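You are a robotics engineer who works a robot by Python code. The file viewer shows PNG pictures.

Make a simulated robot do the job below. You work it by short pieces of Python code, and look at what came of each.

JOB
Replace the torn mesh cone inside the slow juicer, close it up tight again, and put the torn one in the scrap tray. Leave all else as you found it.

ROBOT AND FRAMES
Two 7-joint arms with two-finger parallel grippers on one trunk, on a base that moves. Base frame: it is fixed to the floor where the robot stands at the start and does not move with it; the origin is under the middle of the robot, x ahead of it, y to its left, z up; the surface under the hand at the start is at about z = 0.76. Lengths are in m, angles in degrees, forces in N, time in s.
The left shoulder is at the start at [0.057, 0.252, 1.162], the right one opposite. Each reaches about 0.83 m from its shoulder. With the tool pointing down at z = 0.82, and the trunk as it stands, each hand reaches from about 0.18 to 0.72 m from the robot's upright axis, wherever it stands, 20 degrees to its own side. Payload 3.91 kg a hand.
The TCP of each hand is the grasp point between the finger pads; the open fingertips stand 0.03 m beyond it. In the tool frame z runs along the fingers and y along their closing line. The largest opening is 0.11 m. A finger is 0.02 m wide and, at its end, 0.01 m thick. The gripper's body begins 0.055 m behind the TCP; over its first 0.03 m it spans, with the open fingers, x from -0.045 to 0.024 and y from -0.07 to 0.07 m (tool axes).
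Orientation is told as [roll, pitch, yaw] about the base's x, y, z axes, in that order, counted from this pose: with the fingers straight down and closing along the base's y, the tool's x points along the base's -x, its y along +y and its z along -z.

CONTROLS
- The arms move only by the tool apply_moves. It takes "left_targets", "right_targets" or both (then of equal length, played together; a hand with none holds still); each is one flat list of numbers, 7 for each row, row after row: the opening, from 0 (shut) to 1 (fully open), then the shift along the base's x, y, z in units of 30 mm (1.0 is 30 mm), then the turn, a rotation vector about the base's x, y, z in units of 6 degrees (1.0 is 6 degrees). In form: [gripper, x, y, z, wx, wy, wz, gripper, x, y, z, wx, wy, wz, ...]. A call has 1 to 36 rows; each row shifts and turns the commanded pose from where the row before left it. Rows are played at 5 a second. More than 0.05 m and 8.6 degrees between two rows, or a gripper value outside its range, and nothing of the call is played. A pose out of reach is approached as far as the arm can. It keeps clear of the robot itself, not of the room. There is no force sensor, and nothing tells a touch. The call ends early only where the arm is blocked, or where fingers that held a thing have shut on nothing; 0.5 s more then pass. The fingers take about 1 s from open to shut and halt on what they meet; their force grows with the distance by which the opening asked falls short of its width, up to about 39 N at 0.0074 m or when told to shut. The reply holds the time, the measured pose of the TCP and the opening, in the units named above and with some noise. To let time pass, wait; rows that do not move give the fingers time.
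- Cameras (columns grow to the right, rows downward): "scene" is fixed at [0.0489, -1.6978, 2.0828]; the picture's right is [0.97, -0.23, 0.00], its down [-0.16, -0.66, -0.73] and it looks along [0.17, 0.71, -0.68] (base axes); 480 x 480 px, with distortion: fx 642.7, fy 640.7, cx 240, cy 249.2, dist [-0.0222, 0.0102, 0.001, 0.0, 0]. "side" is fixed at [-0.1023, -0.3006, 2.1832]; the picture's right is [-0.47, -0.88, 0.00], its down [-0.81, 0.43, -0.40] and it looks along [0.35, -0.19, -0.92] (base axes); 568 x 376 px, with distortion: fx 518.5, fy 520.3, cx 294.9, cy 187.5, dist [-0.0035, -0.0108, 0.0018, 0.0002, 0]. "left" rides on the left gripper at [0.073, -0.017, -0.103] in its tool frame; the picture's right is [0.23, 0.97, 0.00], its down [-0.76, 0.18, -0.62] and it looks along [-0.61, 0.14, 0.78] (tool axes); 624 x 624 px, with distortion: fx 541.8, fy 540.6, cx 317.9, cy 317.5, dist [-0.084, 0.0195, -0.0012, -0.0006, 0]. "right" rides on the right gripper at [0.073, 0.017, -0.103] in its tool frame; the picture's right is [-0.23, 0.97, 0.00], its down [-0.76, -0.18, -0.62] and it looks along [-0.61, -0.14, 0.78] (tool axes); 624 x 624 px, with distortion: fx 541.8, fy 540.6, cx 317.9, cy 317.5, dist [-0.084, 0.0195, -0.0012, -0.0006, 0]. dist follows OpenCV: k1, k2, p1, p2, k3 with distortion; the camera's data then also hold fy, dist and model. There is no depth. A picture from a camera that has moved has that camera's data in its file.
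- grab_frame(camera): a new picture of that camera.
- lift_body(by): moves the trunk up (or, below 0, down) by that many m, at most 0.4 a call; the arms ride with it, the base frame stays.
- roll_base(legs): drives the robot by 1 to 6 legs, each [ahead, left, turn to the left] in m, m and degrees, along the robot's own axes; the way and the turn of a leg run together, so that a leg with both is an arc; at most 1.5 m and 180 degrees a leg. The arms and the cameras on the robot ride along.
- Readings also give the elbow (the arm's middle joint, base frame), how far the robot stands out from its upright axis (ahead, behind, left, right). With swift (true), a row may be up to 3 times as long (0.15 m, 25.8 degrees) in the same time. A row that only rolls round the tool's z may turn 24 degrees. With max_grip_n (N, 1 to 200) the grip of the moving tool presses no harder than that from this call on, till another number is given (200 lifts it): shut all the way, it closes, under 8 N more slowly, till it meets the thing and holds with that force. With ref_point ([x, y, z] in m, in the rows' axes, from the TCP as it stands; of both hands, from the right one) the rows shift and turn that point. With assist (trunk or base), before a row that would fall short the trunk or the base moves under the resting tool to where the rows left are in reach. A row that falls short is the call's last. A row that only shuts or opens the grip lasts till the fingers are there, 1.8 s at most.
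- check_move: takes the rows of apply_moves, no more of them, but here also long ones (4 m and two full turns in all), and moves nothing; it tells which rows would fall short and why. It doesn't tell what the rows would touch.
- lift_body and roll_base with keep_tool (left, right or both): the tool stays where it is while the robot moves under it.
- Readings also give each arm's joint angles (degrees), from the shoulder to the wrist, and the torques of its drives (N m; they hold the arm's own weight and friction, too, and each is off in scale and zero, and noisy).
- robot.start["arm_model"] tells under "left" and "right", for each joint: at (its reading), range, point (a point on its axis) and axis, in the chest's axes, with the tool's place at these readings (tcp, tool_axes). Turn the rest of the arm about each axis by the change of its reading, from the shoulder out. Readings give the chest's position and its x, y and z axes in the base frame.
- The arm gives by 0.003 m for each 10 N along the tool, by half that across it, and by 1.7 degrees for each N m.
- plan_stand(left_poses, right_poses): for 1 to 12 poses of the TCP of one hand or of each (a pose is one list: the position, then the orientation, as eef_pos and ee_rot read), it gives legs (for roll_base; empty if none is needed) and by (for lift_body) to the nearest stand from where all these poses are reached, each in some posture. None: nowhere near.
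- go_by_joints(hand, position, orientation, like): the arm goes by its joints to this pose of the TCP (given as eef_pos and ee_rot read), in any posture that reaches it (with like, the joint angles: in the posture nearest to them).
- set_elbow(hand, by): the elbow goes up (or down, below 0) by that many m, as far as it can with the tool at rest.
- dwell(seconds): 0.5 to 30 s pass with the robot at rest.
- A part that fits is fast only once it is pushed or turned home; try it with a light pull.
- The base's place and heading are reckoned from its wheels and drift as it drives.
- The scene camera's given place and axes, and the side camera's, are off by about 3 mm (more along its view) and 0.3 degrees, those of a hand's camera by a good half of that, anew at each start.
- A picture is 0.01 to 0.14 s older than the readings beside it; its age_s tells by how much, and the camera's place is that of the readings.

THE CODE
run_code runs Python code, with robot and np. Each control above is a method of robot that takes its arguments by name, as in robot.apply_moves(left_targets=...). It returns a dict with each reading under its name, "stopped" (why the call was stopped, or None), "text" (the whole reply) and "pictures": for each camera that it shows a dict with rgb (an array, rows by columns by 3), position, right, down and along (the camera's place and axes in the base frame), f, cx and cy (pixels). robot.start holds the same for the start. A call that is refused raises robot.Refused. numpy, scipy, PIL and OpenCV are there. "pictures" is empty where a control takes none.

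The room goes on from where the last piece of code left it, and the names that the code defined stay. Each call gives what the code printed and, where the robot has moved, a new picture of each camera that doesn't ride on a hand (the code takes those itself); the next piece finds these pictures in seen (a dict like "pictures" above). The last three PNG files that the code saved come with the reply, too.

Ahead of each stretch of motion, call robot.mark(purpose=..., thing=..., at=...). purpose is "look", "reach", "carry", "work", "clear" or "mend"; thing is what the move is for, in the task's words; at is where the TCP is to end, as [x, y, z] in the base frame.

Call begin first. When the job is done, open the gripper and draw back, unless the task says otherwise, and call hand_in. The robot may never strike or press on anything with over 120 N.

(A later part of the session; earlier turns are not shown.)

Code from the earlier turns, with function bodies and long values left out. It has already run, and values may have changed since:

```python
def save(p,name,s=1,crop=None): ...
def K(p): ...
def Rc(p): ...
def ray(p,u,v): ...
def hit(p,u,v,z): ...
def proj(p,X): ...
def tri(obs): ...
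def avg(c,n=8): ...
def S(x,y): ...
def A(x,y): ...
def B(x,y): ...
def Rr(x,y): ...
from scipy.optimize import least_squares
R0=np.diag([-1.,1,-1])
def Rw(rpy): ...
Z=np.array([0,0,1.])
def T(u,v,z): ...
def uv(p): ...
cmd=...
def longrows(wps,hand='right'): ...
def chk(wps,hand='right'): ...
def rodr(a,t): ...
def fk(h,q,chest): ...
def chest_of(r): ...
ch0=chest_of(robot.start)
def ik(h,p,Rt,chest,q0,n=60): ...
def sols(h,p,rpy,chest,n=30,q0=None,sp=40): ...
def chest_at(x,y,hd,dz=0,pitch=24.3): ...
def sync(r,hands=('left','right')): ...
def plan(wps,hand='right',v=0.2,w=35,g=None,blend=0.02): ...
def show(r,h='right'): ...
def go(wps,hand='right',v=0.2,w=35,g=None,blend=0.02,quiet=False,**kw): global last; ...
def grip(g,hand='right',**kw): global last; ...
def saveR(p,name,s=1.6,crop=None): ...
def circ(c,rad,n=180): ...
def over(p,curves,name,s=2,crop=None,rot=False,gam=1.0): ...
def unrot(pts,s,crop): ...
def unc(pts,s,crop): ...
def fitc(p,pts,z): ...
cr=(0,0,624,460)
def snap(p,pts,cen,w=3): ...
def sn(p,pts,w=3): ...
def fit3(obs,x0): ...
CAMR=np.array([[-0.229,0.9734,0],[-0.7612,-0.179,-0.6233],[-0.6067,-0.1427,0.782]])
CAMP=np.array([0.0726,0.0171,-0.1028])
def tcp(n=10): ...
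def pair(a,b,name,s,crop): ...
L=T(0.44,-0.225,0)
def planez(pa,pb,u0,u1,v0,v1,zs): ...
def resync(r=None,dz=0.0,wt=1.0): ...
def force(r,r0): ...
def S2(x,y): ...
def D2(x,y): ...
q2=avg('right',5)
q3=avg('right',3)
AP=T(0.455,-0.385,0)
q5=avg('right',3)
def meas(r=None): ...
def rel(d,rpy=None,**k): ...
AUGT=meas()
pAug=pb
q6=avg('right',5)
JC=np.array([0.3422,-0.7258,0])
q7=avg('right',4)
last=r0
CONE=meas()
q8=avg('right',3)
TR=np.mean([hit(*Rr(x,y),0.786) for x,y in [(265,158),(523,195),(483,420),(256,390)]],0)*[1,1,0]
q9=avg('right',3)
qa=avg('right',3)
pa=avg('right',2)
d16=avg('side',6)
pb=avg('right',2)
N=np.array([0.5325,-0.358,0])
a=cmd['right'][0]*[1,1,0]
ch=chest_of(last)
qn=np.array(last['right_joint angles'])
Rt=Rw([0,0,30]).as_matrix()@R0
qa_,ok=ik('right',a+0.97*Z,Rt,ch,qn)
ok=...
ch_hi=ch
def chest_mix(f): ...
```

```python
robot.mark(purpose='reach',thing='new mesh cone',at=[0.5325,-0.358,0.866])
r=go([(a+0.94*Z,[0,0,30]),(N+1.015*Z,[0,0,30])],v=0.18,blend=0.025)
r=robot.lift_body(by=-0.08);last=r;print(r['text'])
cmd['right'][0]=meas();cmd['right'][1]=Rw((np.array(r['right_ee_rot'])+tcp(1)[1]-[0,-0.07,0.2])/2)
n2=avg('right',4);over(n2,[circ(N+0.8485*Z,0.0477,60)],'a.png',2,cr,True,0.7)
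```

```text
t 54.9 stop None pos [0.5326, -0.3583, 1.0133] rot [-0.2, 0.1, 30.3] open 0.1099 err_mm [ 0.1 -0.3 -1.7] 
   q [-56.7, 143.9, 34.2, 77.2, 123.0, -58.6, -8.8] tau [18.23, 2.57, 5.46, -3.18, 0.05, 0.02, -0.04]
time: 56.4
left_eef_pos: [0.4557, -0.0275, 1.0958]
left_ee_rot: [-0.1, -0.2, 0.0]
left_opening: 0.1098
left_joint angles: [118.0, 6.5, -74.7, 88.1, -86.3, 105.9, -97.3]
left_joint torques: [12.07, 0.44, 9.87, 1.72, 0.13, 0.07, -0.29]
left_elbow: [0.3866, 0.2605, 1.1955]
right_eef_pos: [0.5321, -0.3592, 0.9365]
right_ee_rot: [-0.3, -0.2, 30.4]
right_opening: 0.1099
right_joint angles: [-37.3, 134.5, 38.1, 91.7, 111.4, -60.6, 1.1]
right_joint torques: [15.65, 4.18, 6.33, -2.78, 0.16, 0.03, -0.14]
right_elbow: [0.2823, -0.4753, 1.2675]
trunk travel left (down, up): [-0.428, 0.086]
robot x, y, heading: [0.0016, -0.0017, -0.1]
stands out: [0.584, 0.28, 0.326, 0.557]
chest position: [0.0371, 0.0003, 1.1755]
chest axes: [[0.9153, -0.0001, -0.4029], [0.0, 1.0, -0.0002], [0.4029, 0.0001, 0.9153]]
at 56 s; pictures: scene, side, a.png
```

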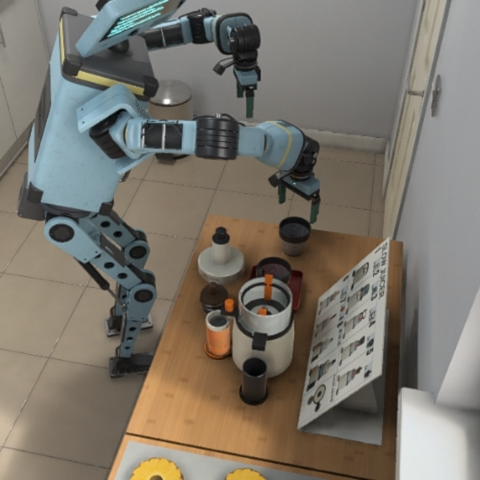

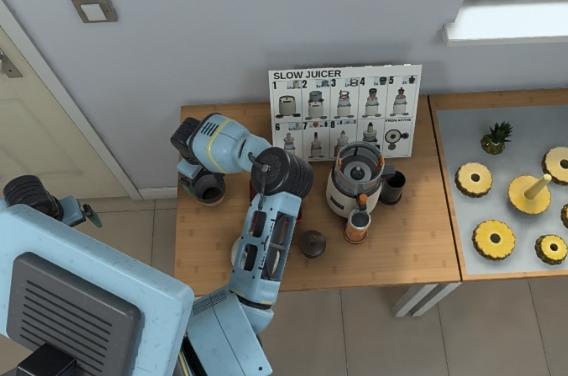

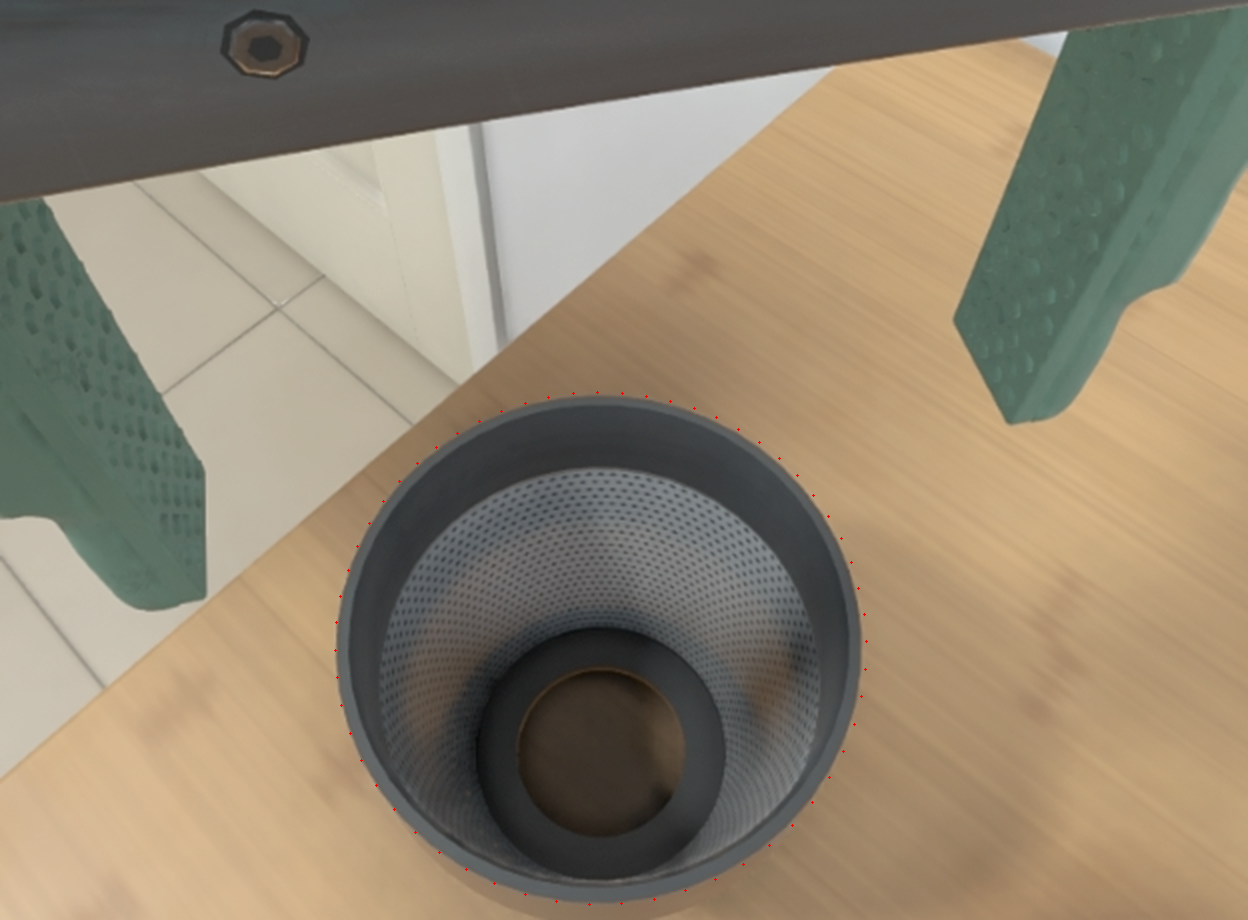

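```python
N=np.array([0.5322,-0.3577,0])
r=go([(N+0.91*Z,[0,0,30]),(N+0.8665*Z,[0,0,30])],v=0.09);print(meas())
n3=avg('right',4)
def tool(p):
    t=dict(p);t.update(position=R0@CAMP,right=R0@CAMR[0],down=R0@CAMR[1],along=R0@CAMR[2]);return t
def rimfit(p,c0,rad=0.0474,angs=None,w=(6,2)):
    c=np.array(c0,float);angs=np.radians(np.arange(-70,71,5) if angs is None else angs)
    for ww in w:
        X=c+np.c_[rad*np.cos(angs),rad*np.sin(angs),0*angs];pts=snap(p,proj(p,X),proj(p,c)[0],ww)
        f=lambda x:[np.linalg.norm(hit(p,u,v,x[2])[:2]-x[:2])-rad for u,v in pts]
        s=least_squares(f,c,loss='cauchy',f_scale=0.0002);c=s.x
    return c,np.median(np.abs(s.fun)).round(5)
ang=np.r_[np.arange(-70,51,4),np.arange(120,220,4)]
for p in (q7,q8,qa,n3): print(rimfit(tool(p),[0,0,-0.017],angs=ang,w=(4,2)))
pair(q8,n3,'a.png',2,(60,0,560,460))
```

```text
t 57.9 stop None pos [0.5325, -0.3555, 0.8653] rot [0.0, 0.1, 29.8] open 0.1099 err_mm [ 0.3  2.2 -1.2] 
   q [-46.2, 137.0, 37.3, 88.6, 109.4, -53.3, 2.3] tau [16.01, 2.31, 6.04, -2.3, 0.12, -0.06, -0.12]
[ 0.532  -0.356   0.8651]
(array([ 0.0002,  0.0001, -0.0159]), np.float64(0.00012))
(array([ 0.    , -0.0004, -0.0153]), np.float64(4e-05))
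(array([ 0.0001, -0.0004, -0.0153]), np.float64(3e-05))
(array([-0.0001, -0.001 , -0.016 ]), np.float64(2e-05))
at 58 s; pictures: scene, side, a.png
```

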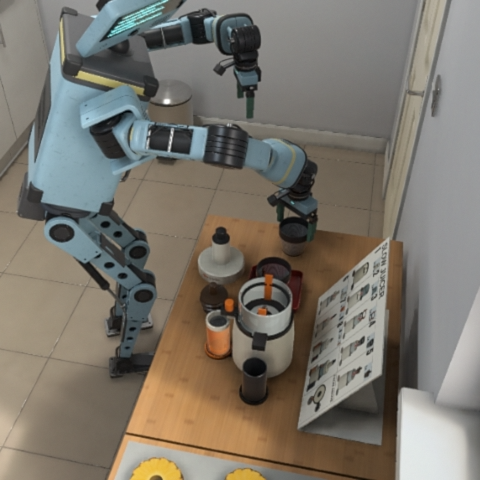

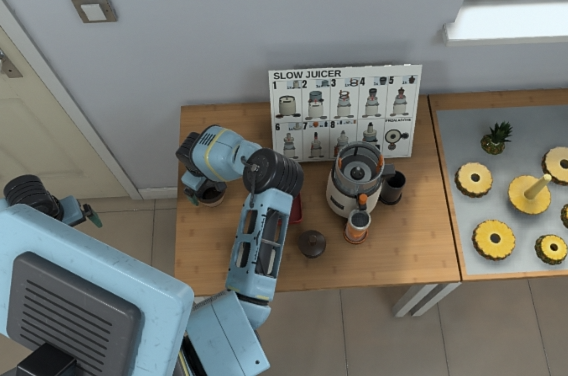

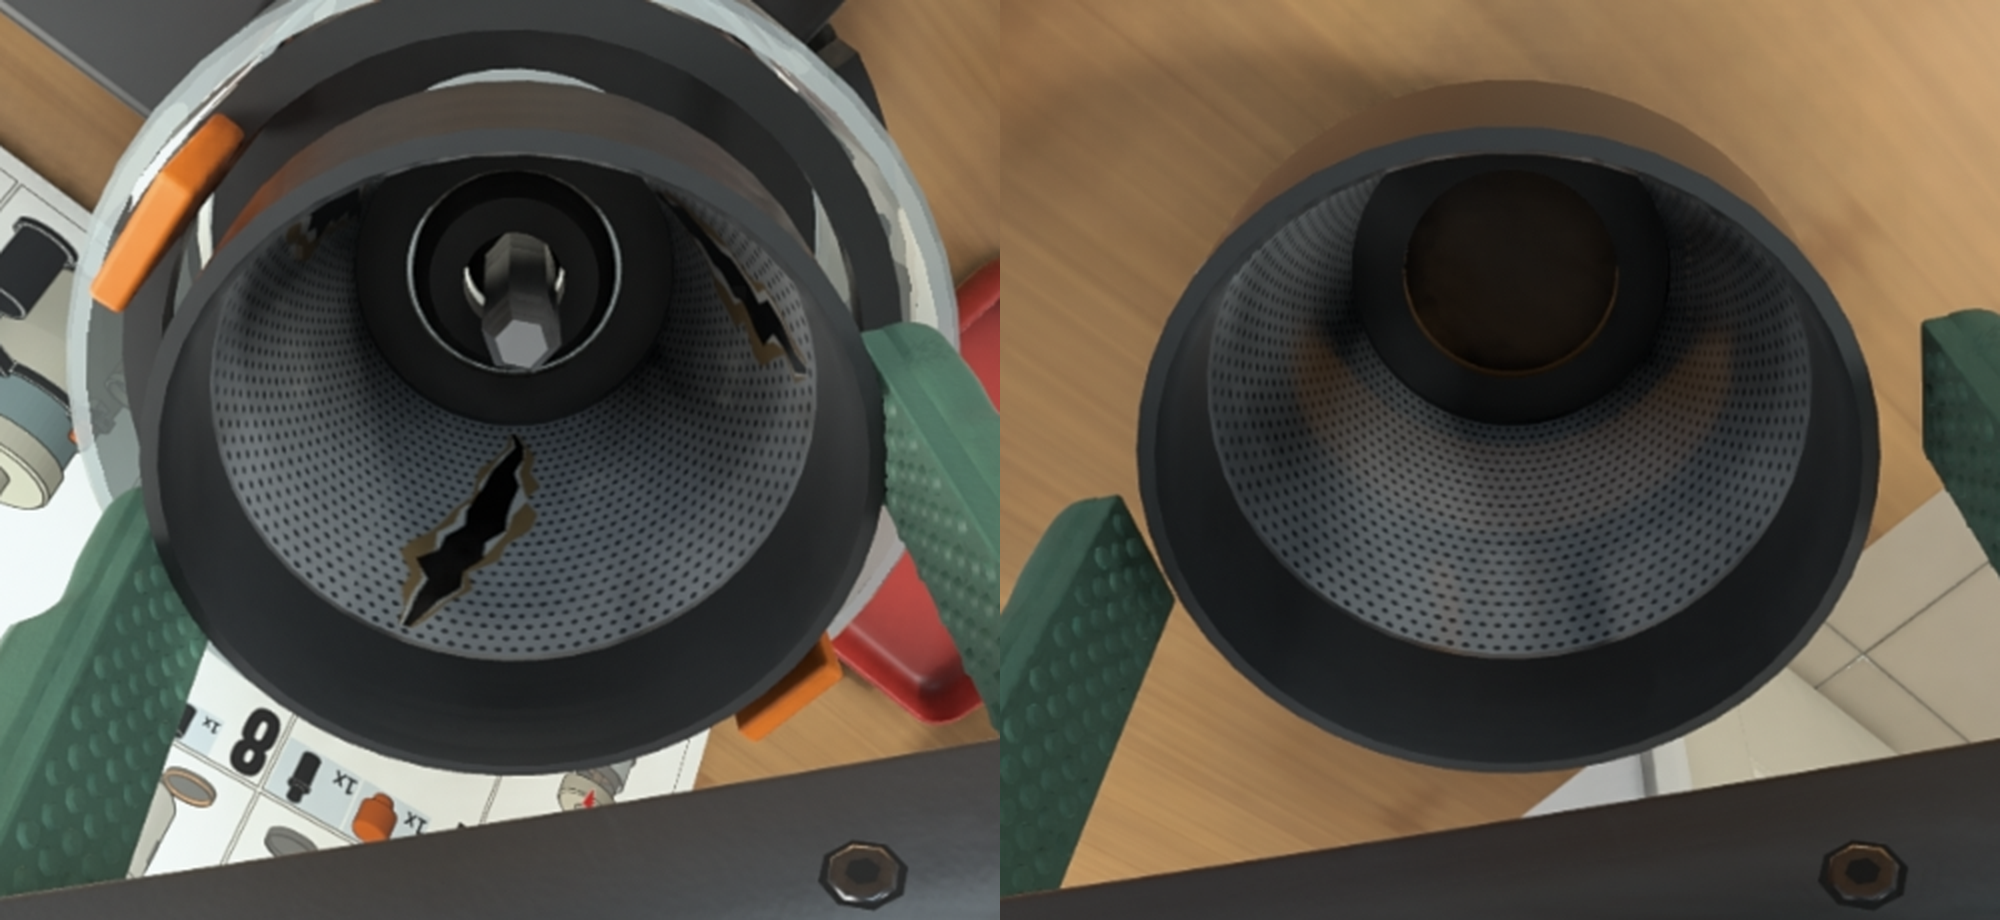

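```python
grip(0.0,max_grip_n=25);n4=avg('right',3);print(rimfit(tool(n4),[0,0,-0.017],angs=ang,w=(4,2)))
resync()
a=cmd['right'][0]*[1,1,0]
chk([(a+0.96*Z,[0,0,30]),(T(0.61,-0.35,1.14),[0,0,30]),(JC+1.14*Z,[0,0,30]),(JC+1.02*Z,[0,0,30]),(JC+1.08*Z,[0,0,30]),(AP+1.04*Z,[0,0,-25]),(AP+0.865*Z,[0,0,-25]),(AP+1.0*Z,[0,0,-25]),(T(0.5,-0.42,1.14),[0,0,-25]),(JC+1.14*Z,[0,0,-25]),(JC+1.026*Z,[0,0,-25]),(JC+1.09*Z,[0,0,-25]),(L+1.0*Z,[0,0,20]),(L+0.87*Z,[0,0,20]),(L+0.97*Z,[0,0,20]),(T(0.535,-0.385,1.155),[0,0,40]),(JC+1.16*Z,[0,0,55]),(JC+1.09*Z,[0,0,55]),(JC+1.088*Z,[0,0,-65])]);
```

```text
t 58.9 stop None pos [0.533, -0.3557, 0.8649] rot [0.1, 0.1, 29.8] open 0.0913 err_mm [ 0.8  2.  -1.6] 
   q [-46.3, 137.0, 37.4, 88.4, 109.5, -53.3, 2.1] tau [15.04, 2.74, 5.91, -1.91, 0.23, -0.1, -0.15]
(array([-0.0004, -0.0003, -0.0157]), np.float64(4e-05))
resync by [ 0.2  1.5 -1.8]
every row is in reach
at 59 s; pictures: scene, side
```

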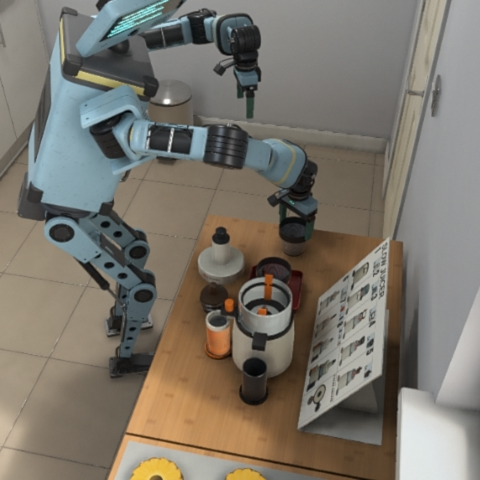

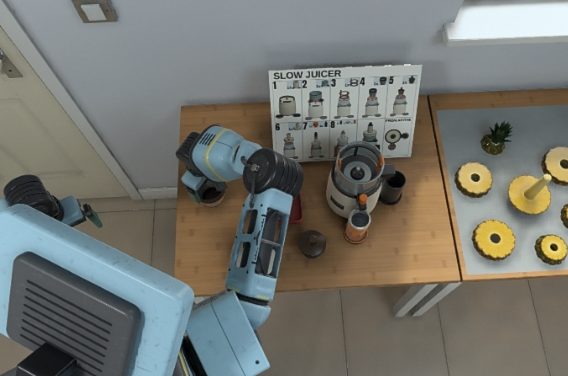

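```python
JC=np.array([0.3423,-0.725,0])
robot.mark(purpose='carry',thing='new mesh cone',at=[0.3423,-0.725,1.02])
r=go([(a+0.98*Z,[0,0,30]),(T(0.612,-0.37,1.135),[0,0,30]),(JC+1.135*Z,[0,0,30])],v=0.18,blend=0.04);print(meas())
n5=avg('right',3);print(rimfit(tool(n5),[0,0,-0.016],angs=ang,w=(3,2)))
SH,e=tri([(q6,*unrot([(597,683)],2,cr)[0]),(q7,*unrot([(603,570)],2,cr)[0]),(q8,*unc([(521,343)],2,(60,0))[0]),(q9,*unc([(522,311)],2,(60,0))[0]),(d16,*unc([(382,436)],10,(320,125))[0])][:4]);print(SH,e)
over(n5,[circ(SH,0.005,12),circ([0.3414,-0.726,0.987],0.0618,60)],'a.png',2,cr,True,0.65)
```

```text
t 62.9 stop None pos [0.3423, -0.7264, 1.1342] rot [0.1, 0.1, 29.8] open 0.0913 err_mm [ 0.  -1.4 -0.8] 
   q [14.5, 97.8, 27.8, 63.4, 88.8, -109.9, -54.1] tau [6.4, 18.68, 6.81, 1.36, 0.04, -0.01, -0.04]
[ 0.3427 -0.7267  1.1342]
(array([-0.0004, -0.0003, -0.0157]), np.float64(3e-05))
[ 0.3462 -0.723   0.939 ] [0.0002, 0.0001, 0.0003, 0.0005]
at 63 s; pictures: scene, side, a.png
```

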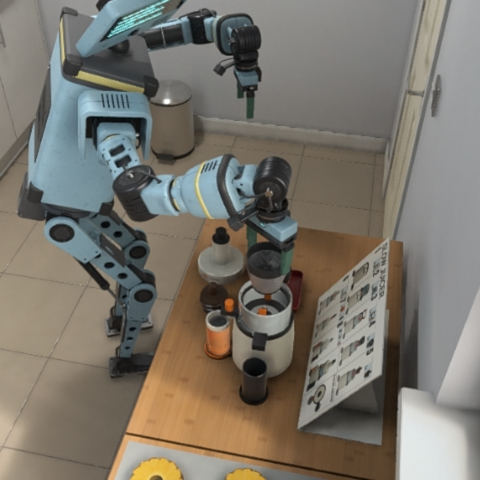

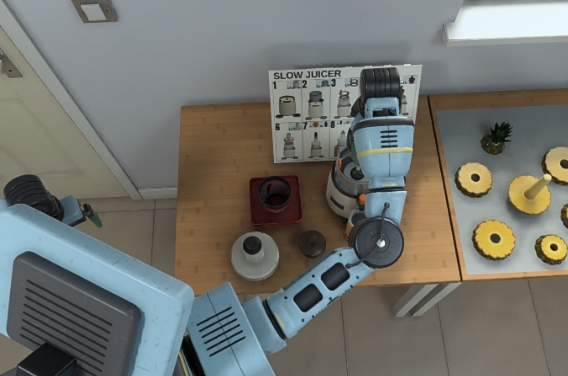

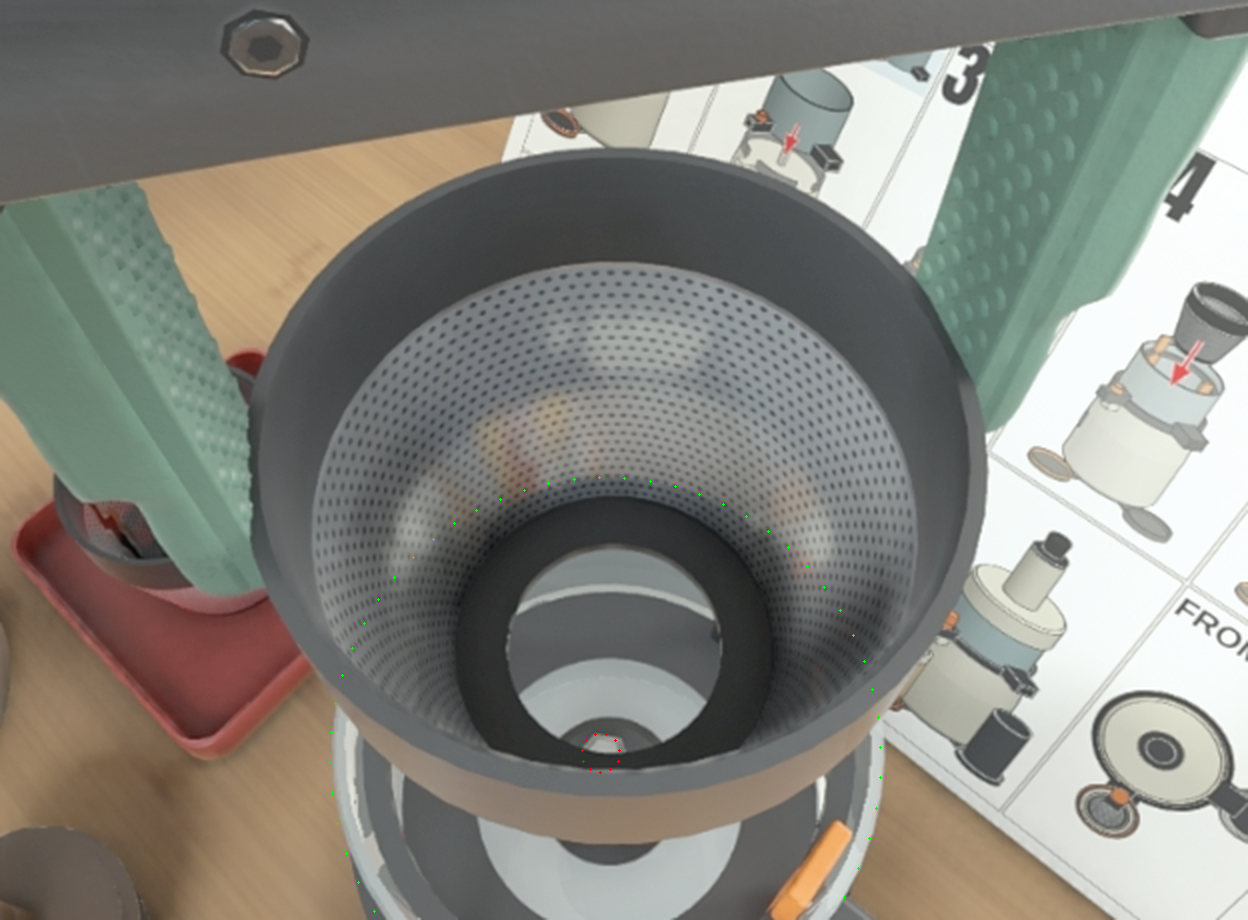

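```python
resync(wt=0.7)
r=go([(JC+1.11*Z,[0,0,30.3]),(JC+1.037*Z,[0,0,30.3])],v=0.1);print(meas())
n6=avg('right',3);pair(q9,n6,'a.png',3,(160,0,480,260))
```

```text
resync by [ 0.4 -1.7 -0.8]
t 64.6 stop None pos [0.3428, -0.7248, 1.0388] rot [-0.1, 0.1, 30.3] open 0.0913 err_mm [0.5 0.2 1.8] 
   q [12.0, 85.1, 30.4, 71.2, 78.9, -105.9, -52.5] tau [6.65, 17.89, 7.24, 2.05, 0.06, -0.18, -0.12]
[ 0.3423 -0.7245  1.0384]
at 65 s; pictures: scene, side, a.png
```

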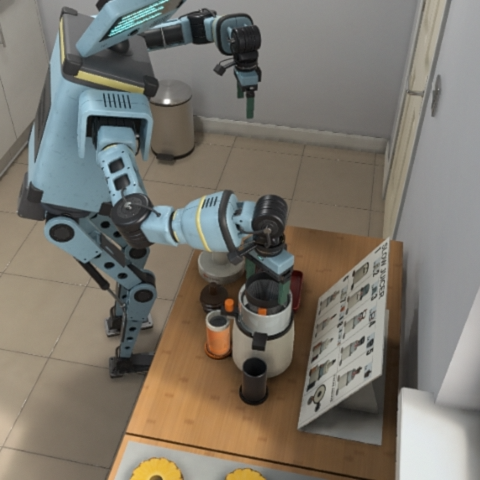

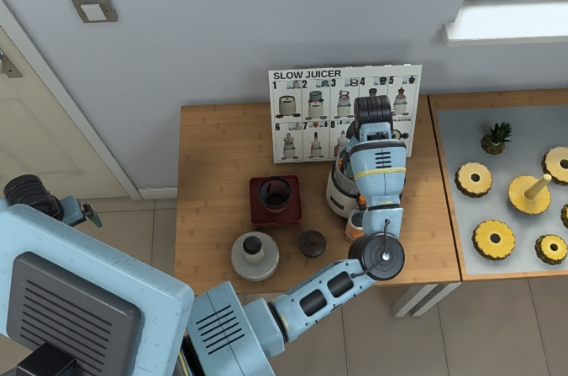

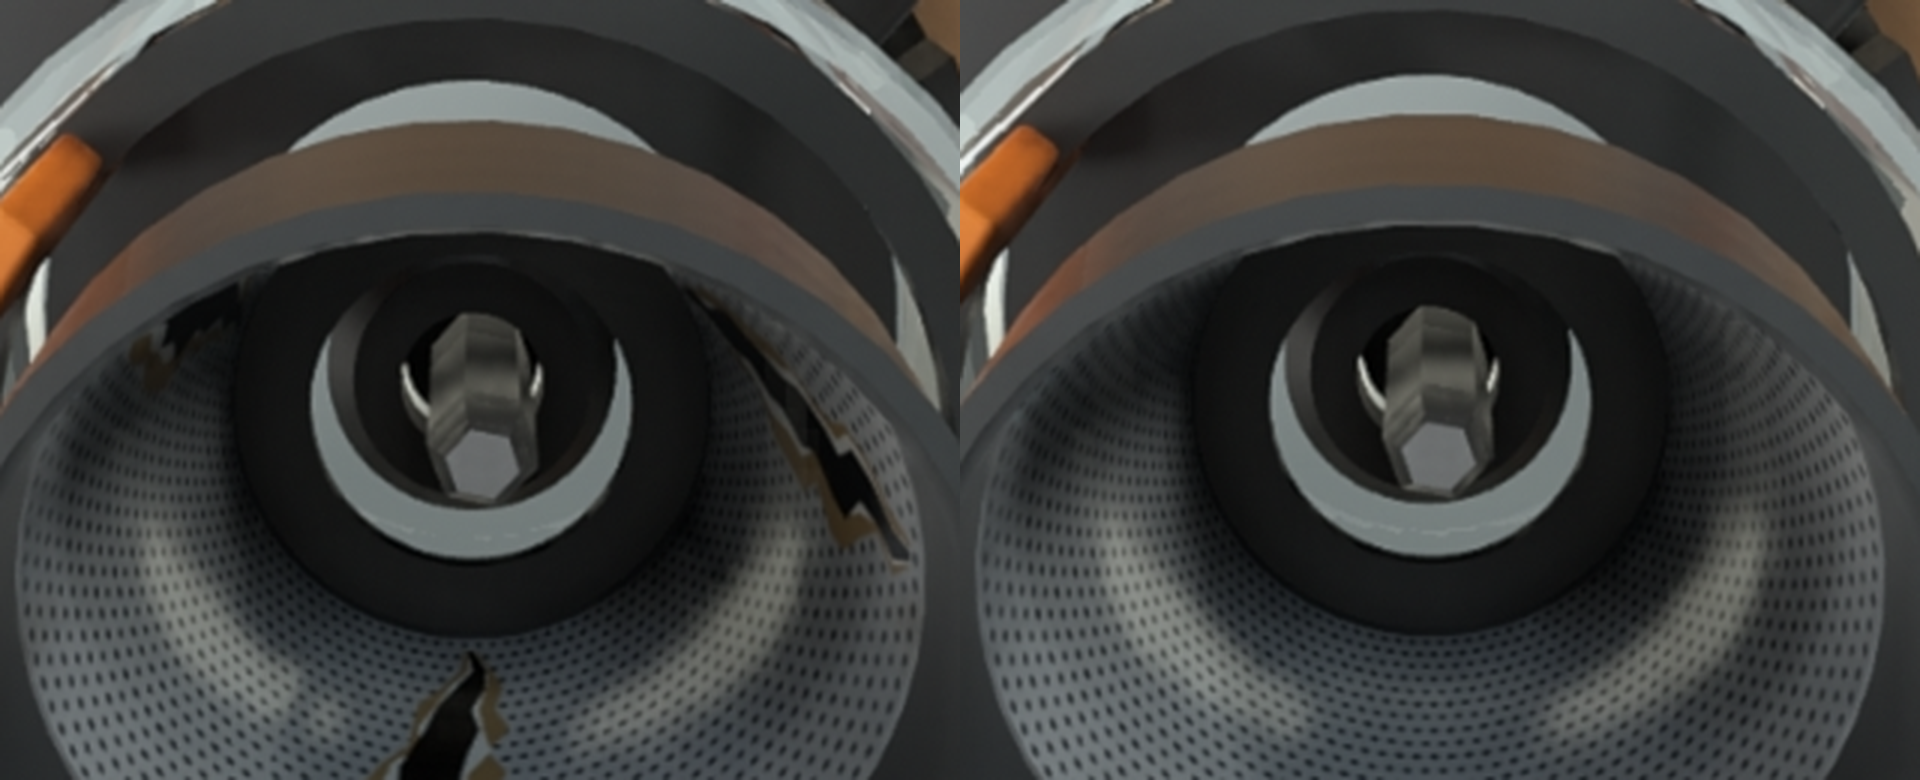

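```python
r0=last
r=rel([0.0003,-0.0003,-0.0205],v=0.03);print(force(r,r0),meas(),CONE)
n7=avg('right',3);pair(q8,n7,'a.png',2,(60,0,560,460));print(rimfit(tool(n7),[0,0,-0.016],angs=ang,w=(3,2)))
```

```text
t 65.8 stop None pos [0.3423, -0.7238, 1.0211] rot [0.0, 0.2, 30.4] open 0.0913 err_mm [-0.3  1.5  4.6] 
   q [11.7, 83.7, 29.3, 71.5, 78.3, -104.3, -52.6] tau [4.42, 15.66, 5.46, 2.08, 0.39, 0.19, -0.12]
[-1.2 -0.6  6. ] [ 0.3415 -0.7241  1.0209] [ 0.3423 -0.7248  1.02  ]
(array([-0.0005, -0.0003, -0.0155]), np.float64(4e-05))
at 66 s; pictures: scene, side, a.png
```

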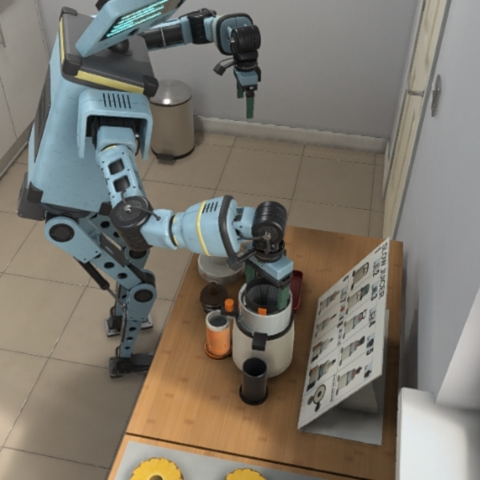

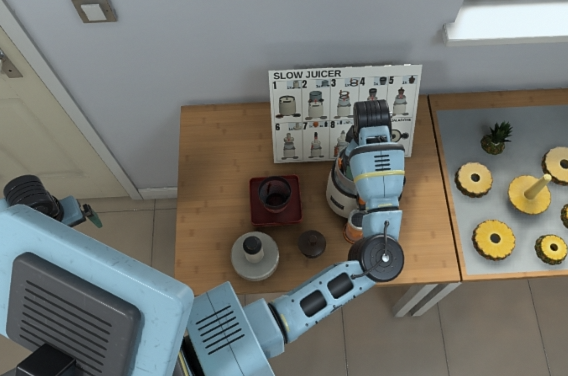

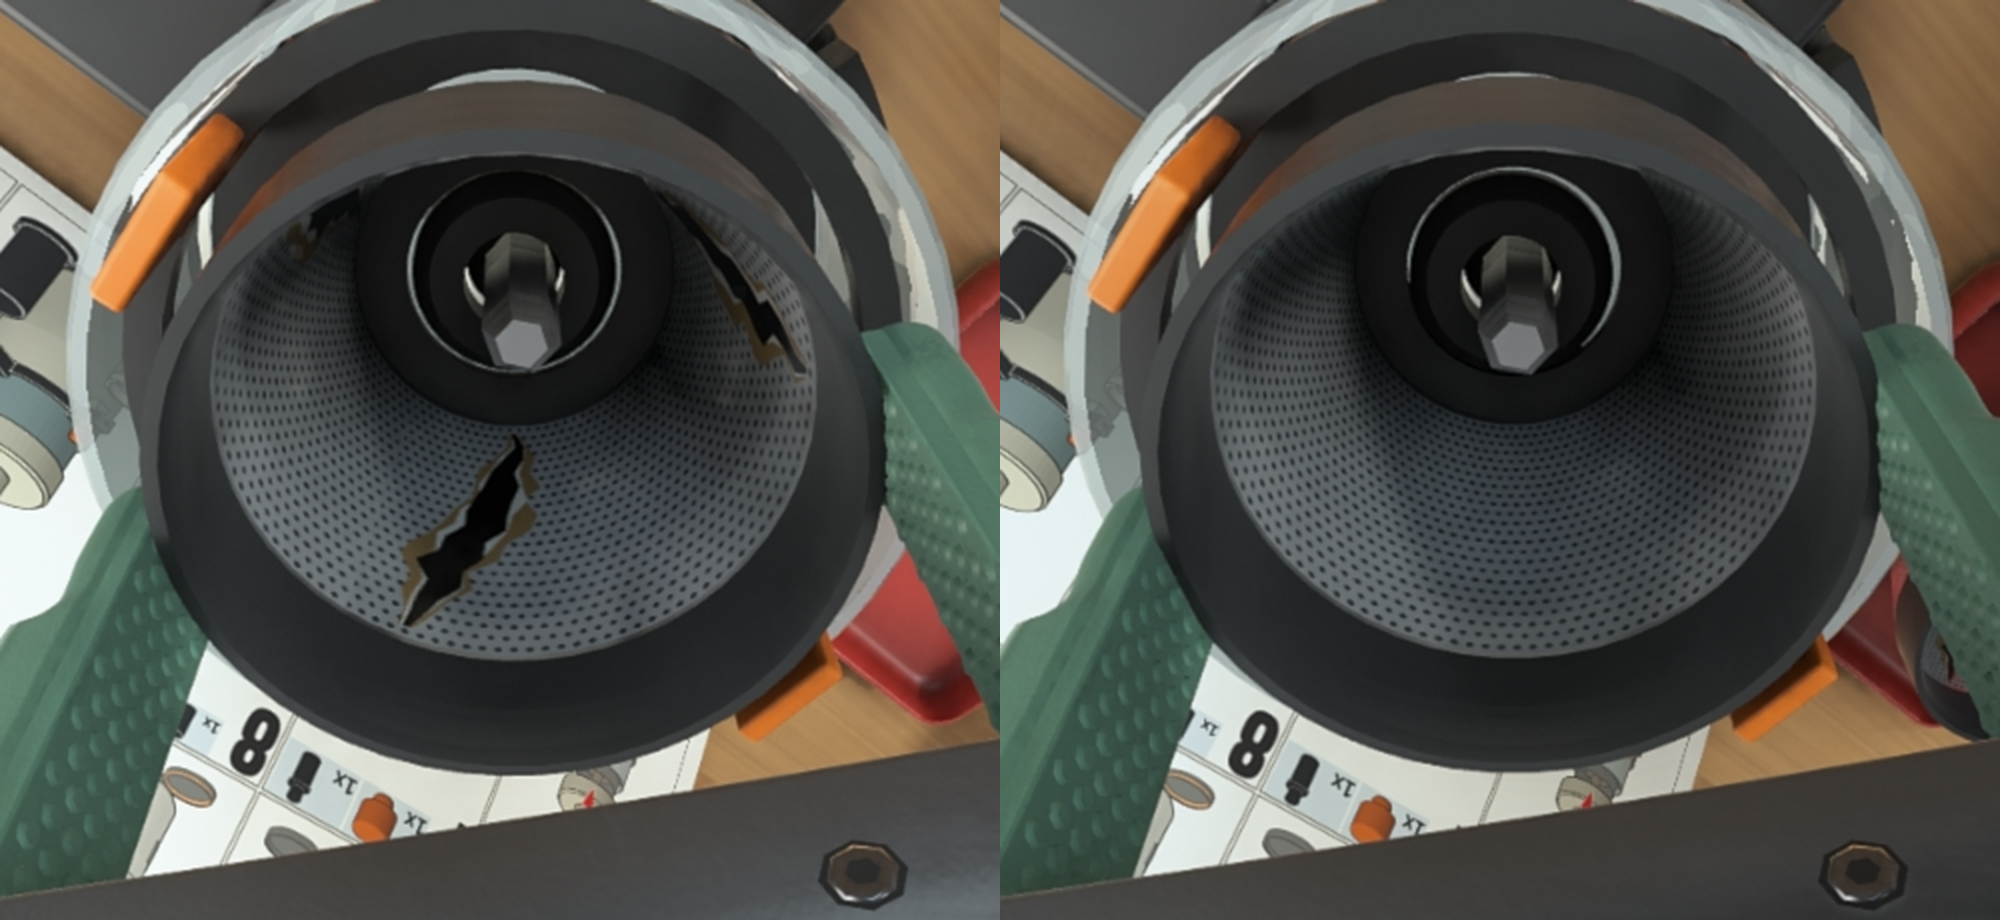

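```python
robot.mark(purpose='clear',thing='new mesh cone',at=[0.3423,-0.725,1.08])
d=np.array([0.0007,-0.0002,0.003])
r=robot.apply_moves(right_targets=[0.0,*map(float,d/0.03),0,0,0, 1,0,0,0,0,0,0]);last=r
cmd['right'][0]=cmd['right'][0]+d;cmd['right'][2]=1.0;show(r)
n8=avg('right',3);pair(q7,n8,'a.png',2,(60,0,560,460));print(rimfit(tool(n8),[0,0,-0.016],angs=ang,w=(4,2)),meas())
resync()
a=cmd['right'][0]*[1,1,0];A2=AUGT*[1,1,0];print(AUGT)
robot.mark(purpose='reach',thing='auger of the slow juicer',at=[float(x) for x in AUGT])
def go2(wps,gs,**k):
    # like go, but the opening begins to change only after the share gs[0] of the way
    global last
    rows,end=plan(wps,'right',k.pop('v',0.2),k.pop('w',35),None,k.pop('blend',0.03));g0=cmd['right'][2];n=len(rows)
    for i,rw in enumerate(rows): rw[0]=g0+(gs[1]-g0)*np.clip(((i+1)/n-gs[0])/(0.9-gs[0]),0,1)
    fl=[float(x) for rw in rows for x in rw];c=robot.check_move(right_targets=fl)
    if 'every row is in reach' not in c['text']: raise RuntimeError(c['text'])
    r=robot.apply_moves(right_targets=fl,**k);end[2]=gs[1];cmd['right']=end;last=r;show(r)
    if r['stopped']: print(r['text']);sync(r,['right']);raise RuntimeError('stopped')
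    return r
r=go2([(a+1.085*Z,[0,0,30]),(T(0.505,-0.428,1.075),[0,0,-5]),(A2+1.0*Z,[0,0,-22]),(A2+0.93*Z,[0,0,-25])],(0.2,0.42),v=0.2,w=45,blend=0.02)
print(r['right_elbow'],meas())
m1=avg('right',3);over(m1,[circ(AUGT-0.007*Z,0.011,40)],'b.png',1.6,cr,True,0.65)
```

```text
t 66.4 stop None pos [0.343, -0.7252, 1.0198] rot [0.1, 0.2, 30.4] open 0.1101 err_mm [-0.3  0.3  0.3] 
   q [11.7, 83.8, 29.0, 71.5, 78.5, -104.1, -52.5] tau [5.87, 17.34, 7.25, 2.55, 0.01, -0.07, -0.06]
(array([-0.0011,  0.0003, -0.0141]), np.float64(3e-05)) [ 0.3426 -0.7255  1.0193]
resync by [-0.7 -0.  -0.2]
[ 0.254  -0.5431  0.8641]
Traceback (most recent call last):
  File "code46", line 20, in <module>
    r=go2([(a+1.085*Z,[0,0,30]),(T(0.505,-0.428,1.075),[0,0,-5]),(A2+1.0*Z,[0,0,-22]),(A2+0.93*Z,[0,0,-25])],(0.2,0.42),v=0.2,w=45,blend=0.02)
  File "code46", line 17, in go2
    r=robot.apply_moves(right_targets=fl,**k);end[2]=gs[1];cmd['right']=end;last=r;show(r)
Refused: row 4 steps farther than a row can; nothing moved
at 66 s; pictures: scene, side, a.png
```

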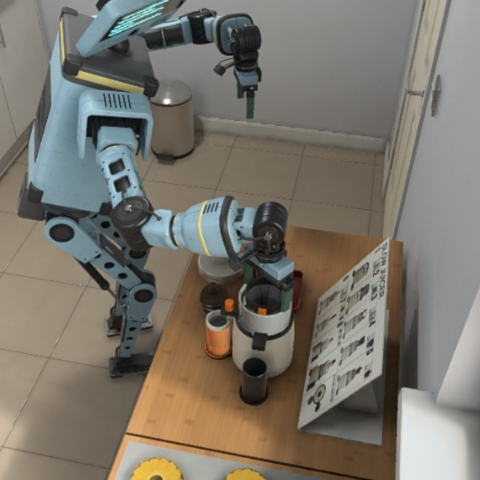

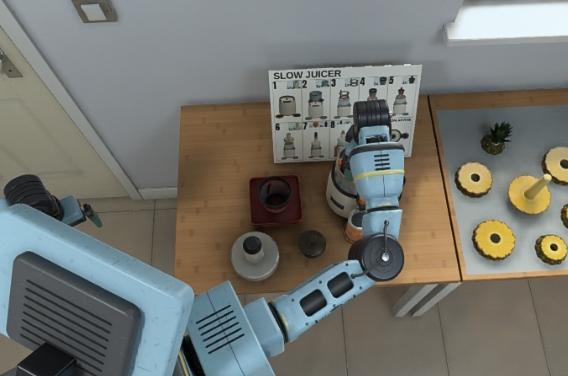

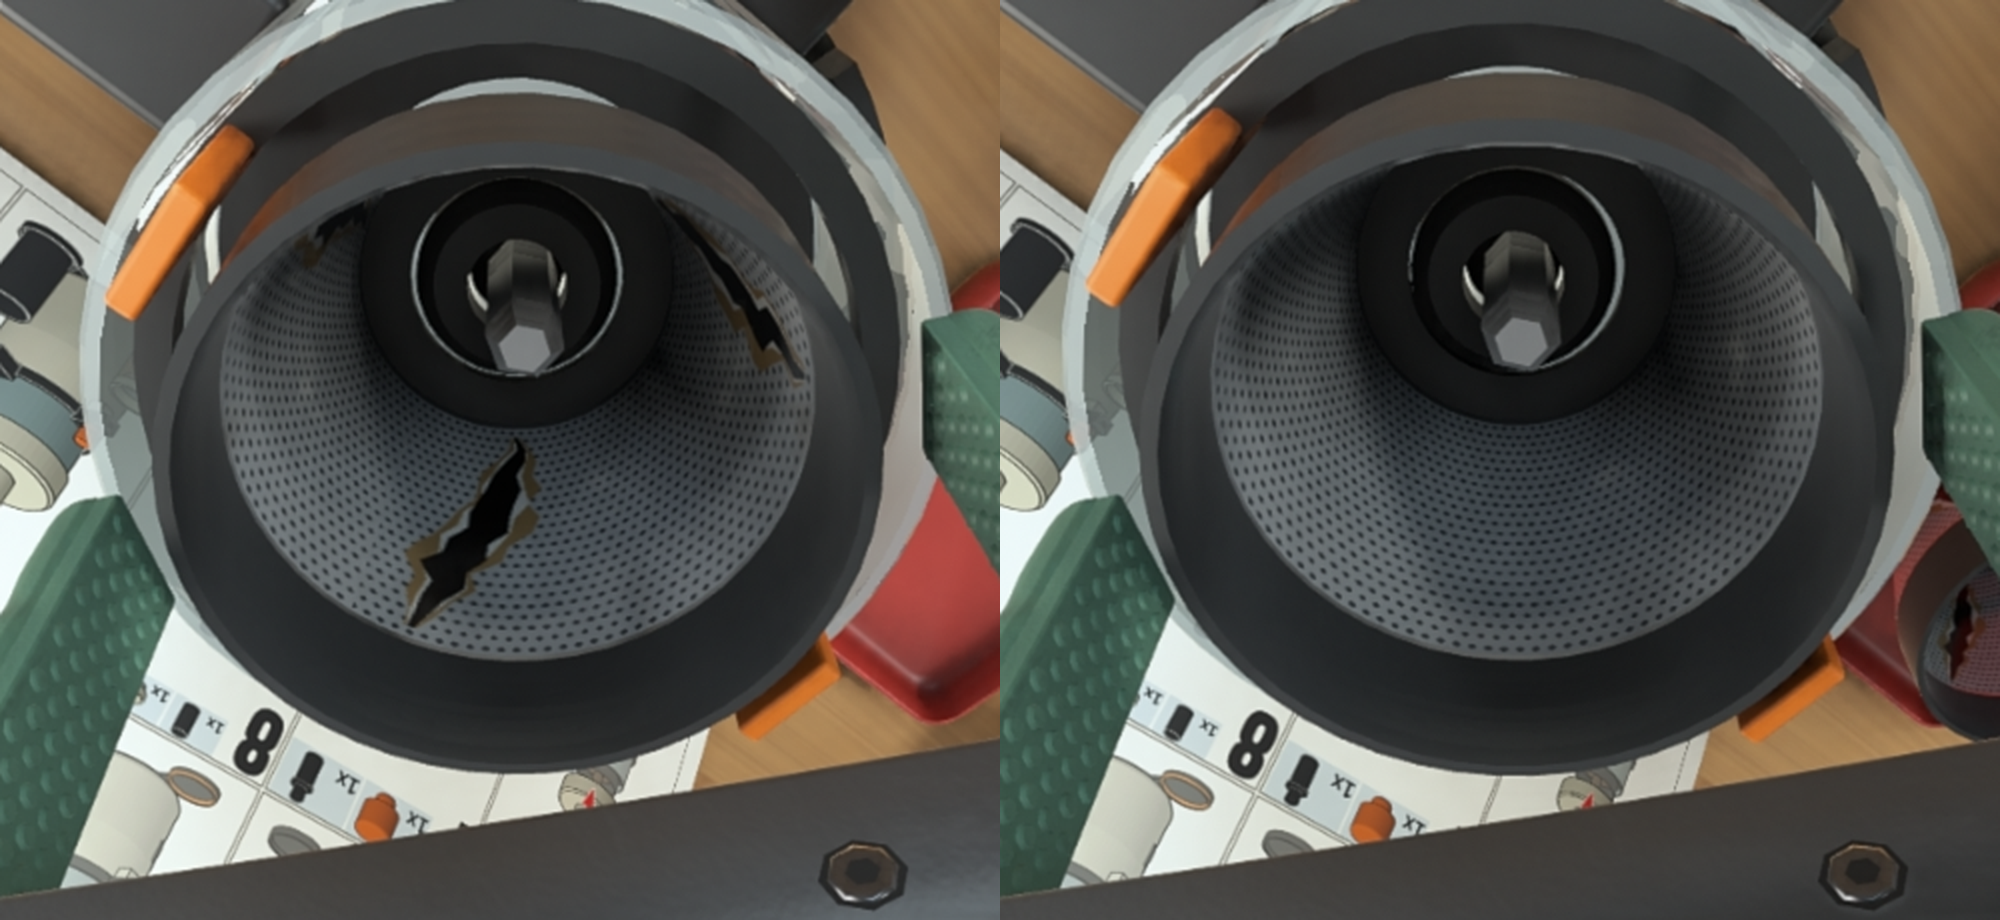

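```python
r=go2([(a+1.085*Z,[0,0,30]),(T(0.505,-0.428,1.075),[0,0,-2]),(A2+1.0*Z,[0,0,-18]),(A2+0.93*Z,[0,0,-25])],(0.2,0.42),v=0.2,w=40,blend=0.02)
print(r['right_elbow'],meas())
m1=avg('right',3);over(m1,[circ(AUGT-0.007*Z,0.011,40)],'b.png',2,cr,True,0.65)
```

```text
t 69.7 stop None pos [0.253, -0.5436, 0.9304] rot [0.0, 0.5, -25.2] open 0.0458 err_mm [-1.  -0.5  0.4] 
   q [-47.2, 64.1, 69.3, 123.8, 81.6, -92.0, 34.5] tau [1.15, 4.01, 7.41, 2.0, 0.1, -0.02, -0.14]
[-0.0523, -0.5628, 1.1139] [ 0.2523 -0.5427  0.9302]
at 70 s; pictures: scene, side, b.png
```

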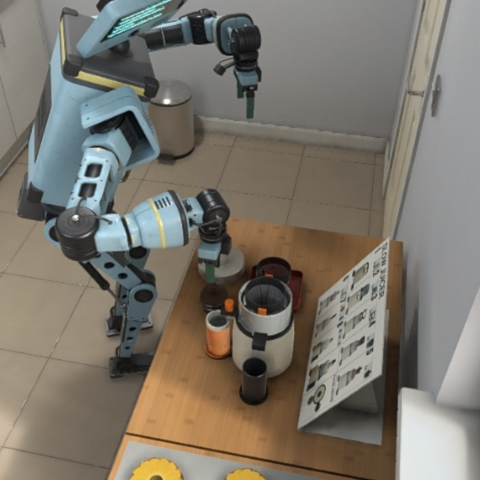

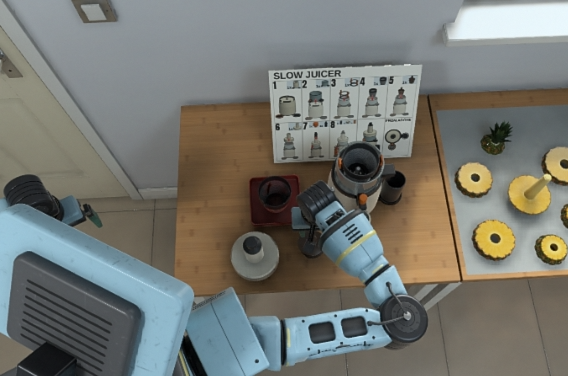

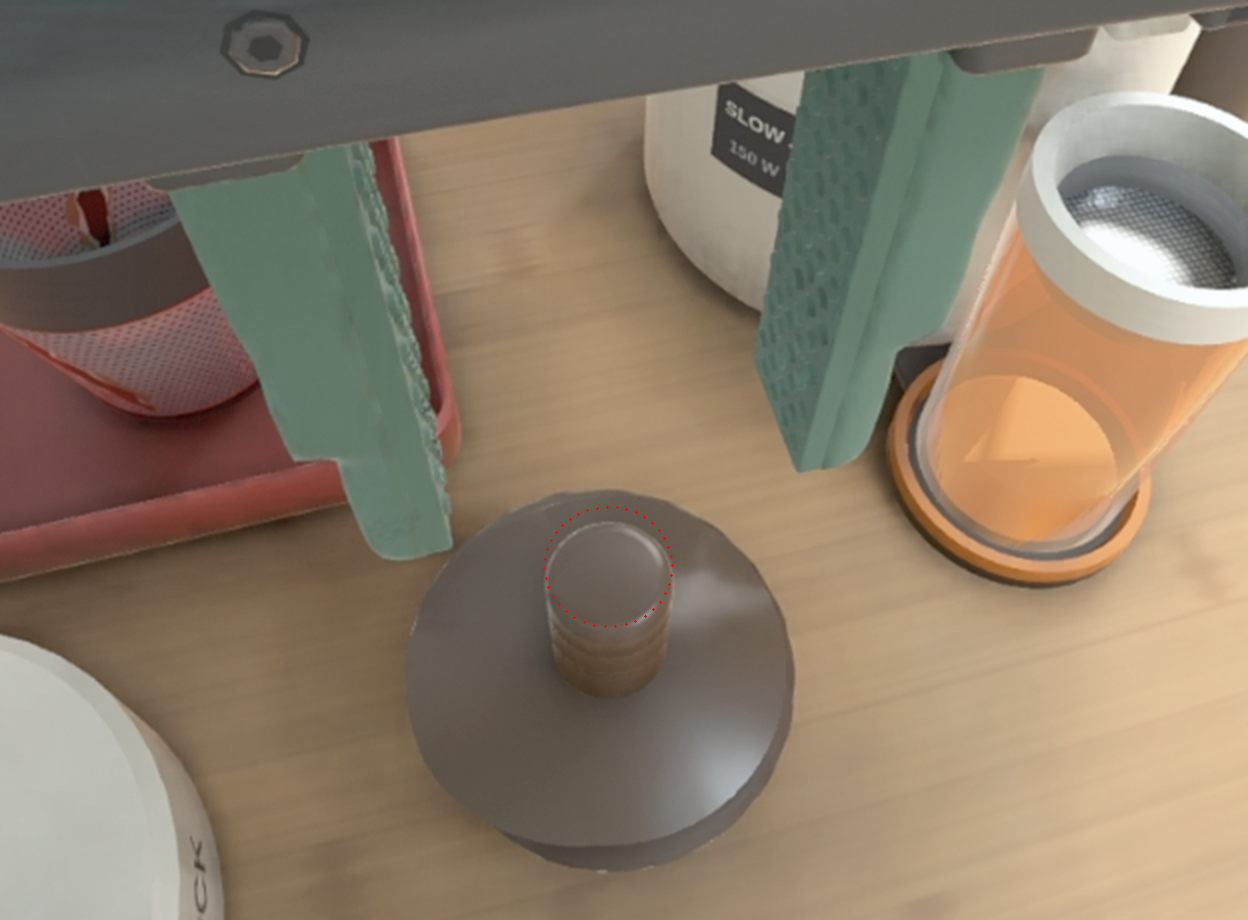

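```python
resync();hd=np.array([np.cos(np.radians(-38)),np.sin(np.radians(-38)),0])
cmd['right'][1]=Rw([0,0.25,-25.1])
A3=A2-0.0012*hd
r=go([(A3+0.905*Z,[0,0,-25]),(A3+0.8645*Z,[0,0,-25])],v=0.09);print(meas())
m2=avg('right',3);pair(q3,m2,'a.png',3,(160,40,480,340))
def stemfit(p,z=-0.007):
    t=tool(p);c=np.array([0,0,z]);an=np.radians(np.arange(-85,60,5))
    for w in (7,3,1.5):
        pts=snap(t,proj(t,c+np.c_[0.011*np.cos(an),0.011*np.sin(an),0*an]),proj(t,c)[0],w)
        s=least_squares(lambda x:[np.linalg.norm(hit(t,u,v,z)[:2]-x)-0.011 for u,v in pts],c[:2],loss='cauchy',f_scale=0.0002);c[:2]=s.x
    return c,np.median(np.abs(s.fun)).round(5)
for p in (q2,q3,q5,pAug,m2): print(stemfit(p))
```

```text
resync by [-1.7  0.4  0.2]
t 71.2 stop None pos [0.2534, -0.5439, 0.8646] rot [0.2, -0.1, -25.1] open 0.0458 err_mm [ 0.4 -1.5  0.1] 
   q [-43.7, 64.2, 54.4, 120.6, 74.1, -82.1, 34.1] tau [0.72, 5.73, 6.95, 2.3, 0.13, 0.03, -0.06]
[ 0.2537 -0.5437  0.8646]
(array([-0.0009,  0.0011, -0.007 ]), np.float64(9e-05))
(array([-0.0007, -0.0006, -0.007 ]), np.float64(0.00011))
(array([-0.001 , -0.0005, -0.007 ]), np.float64(0.00011))
(array([ 0.0005, -0.001 , -0.007 ]), np.float64(8e-05))
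(array([-0.0017,  0.0004, -0.007 ]), np.float64(9e-05))
at 71 s; pictures: scene, side, a.png
```

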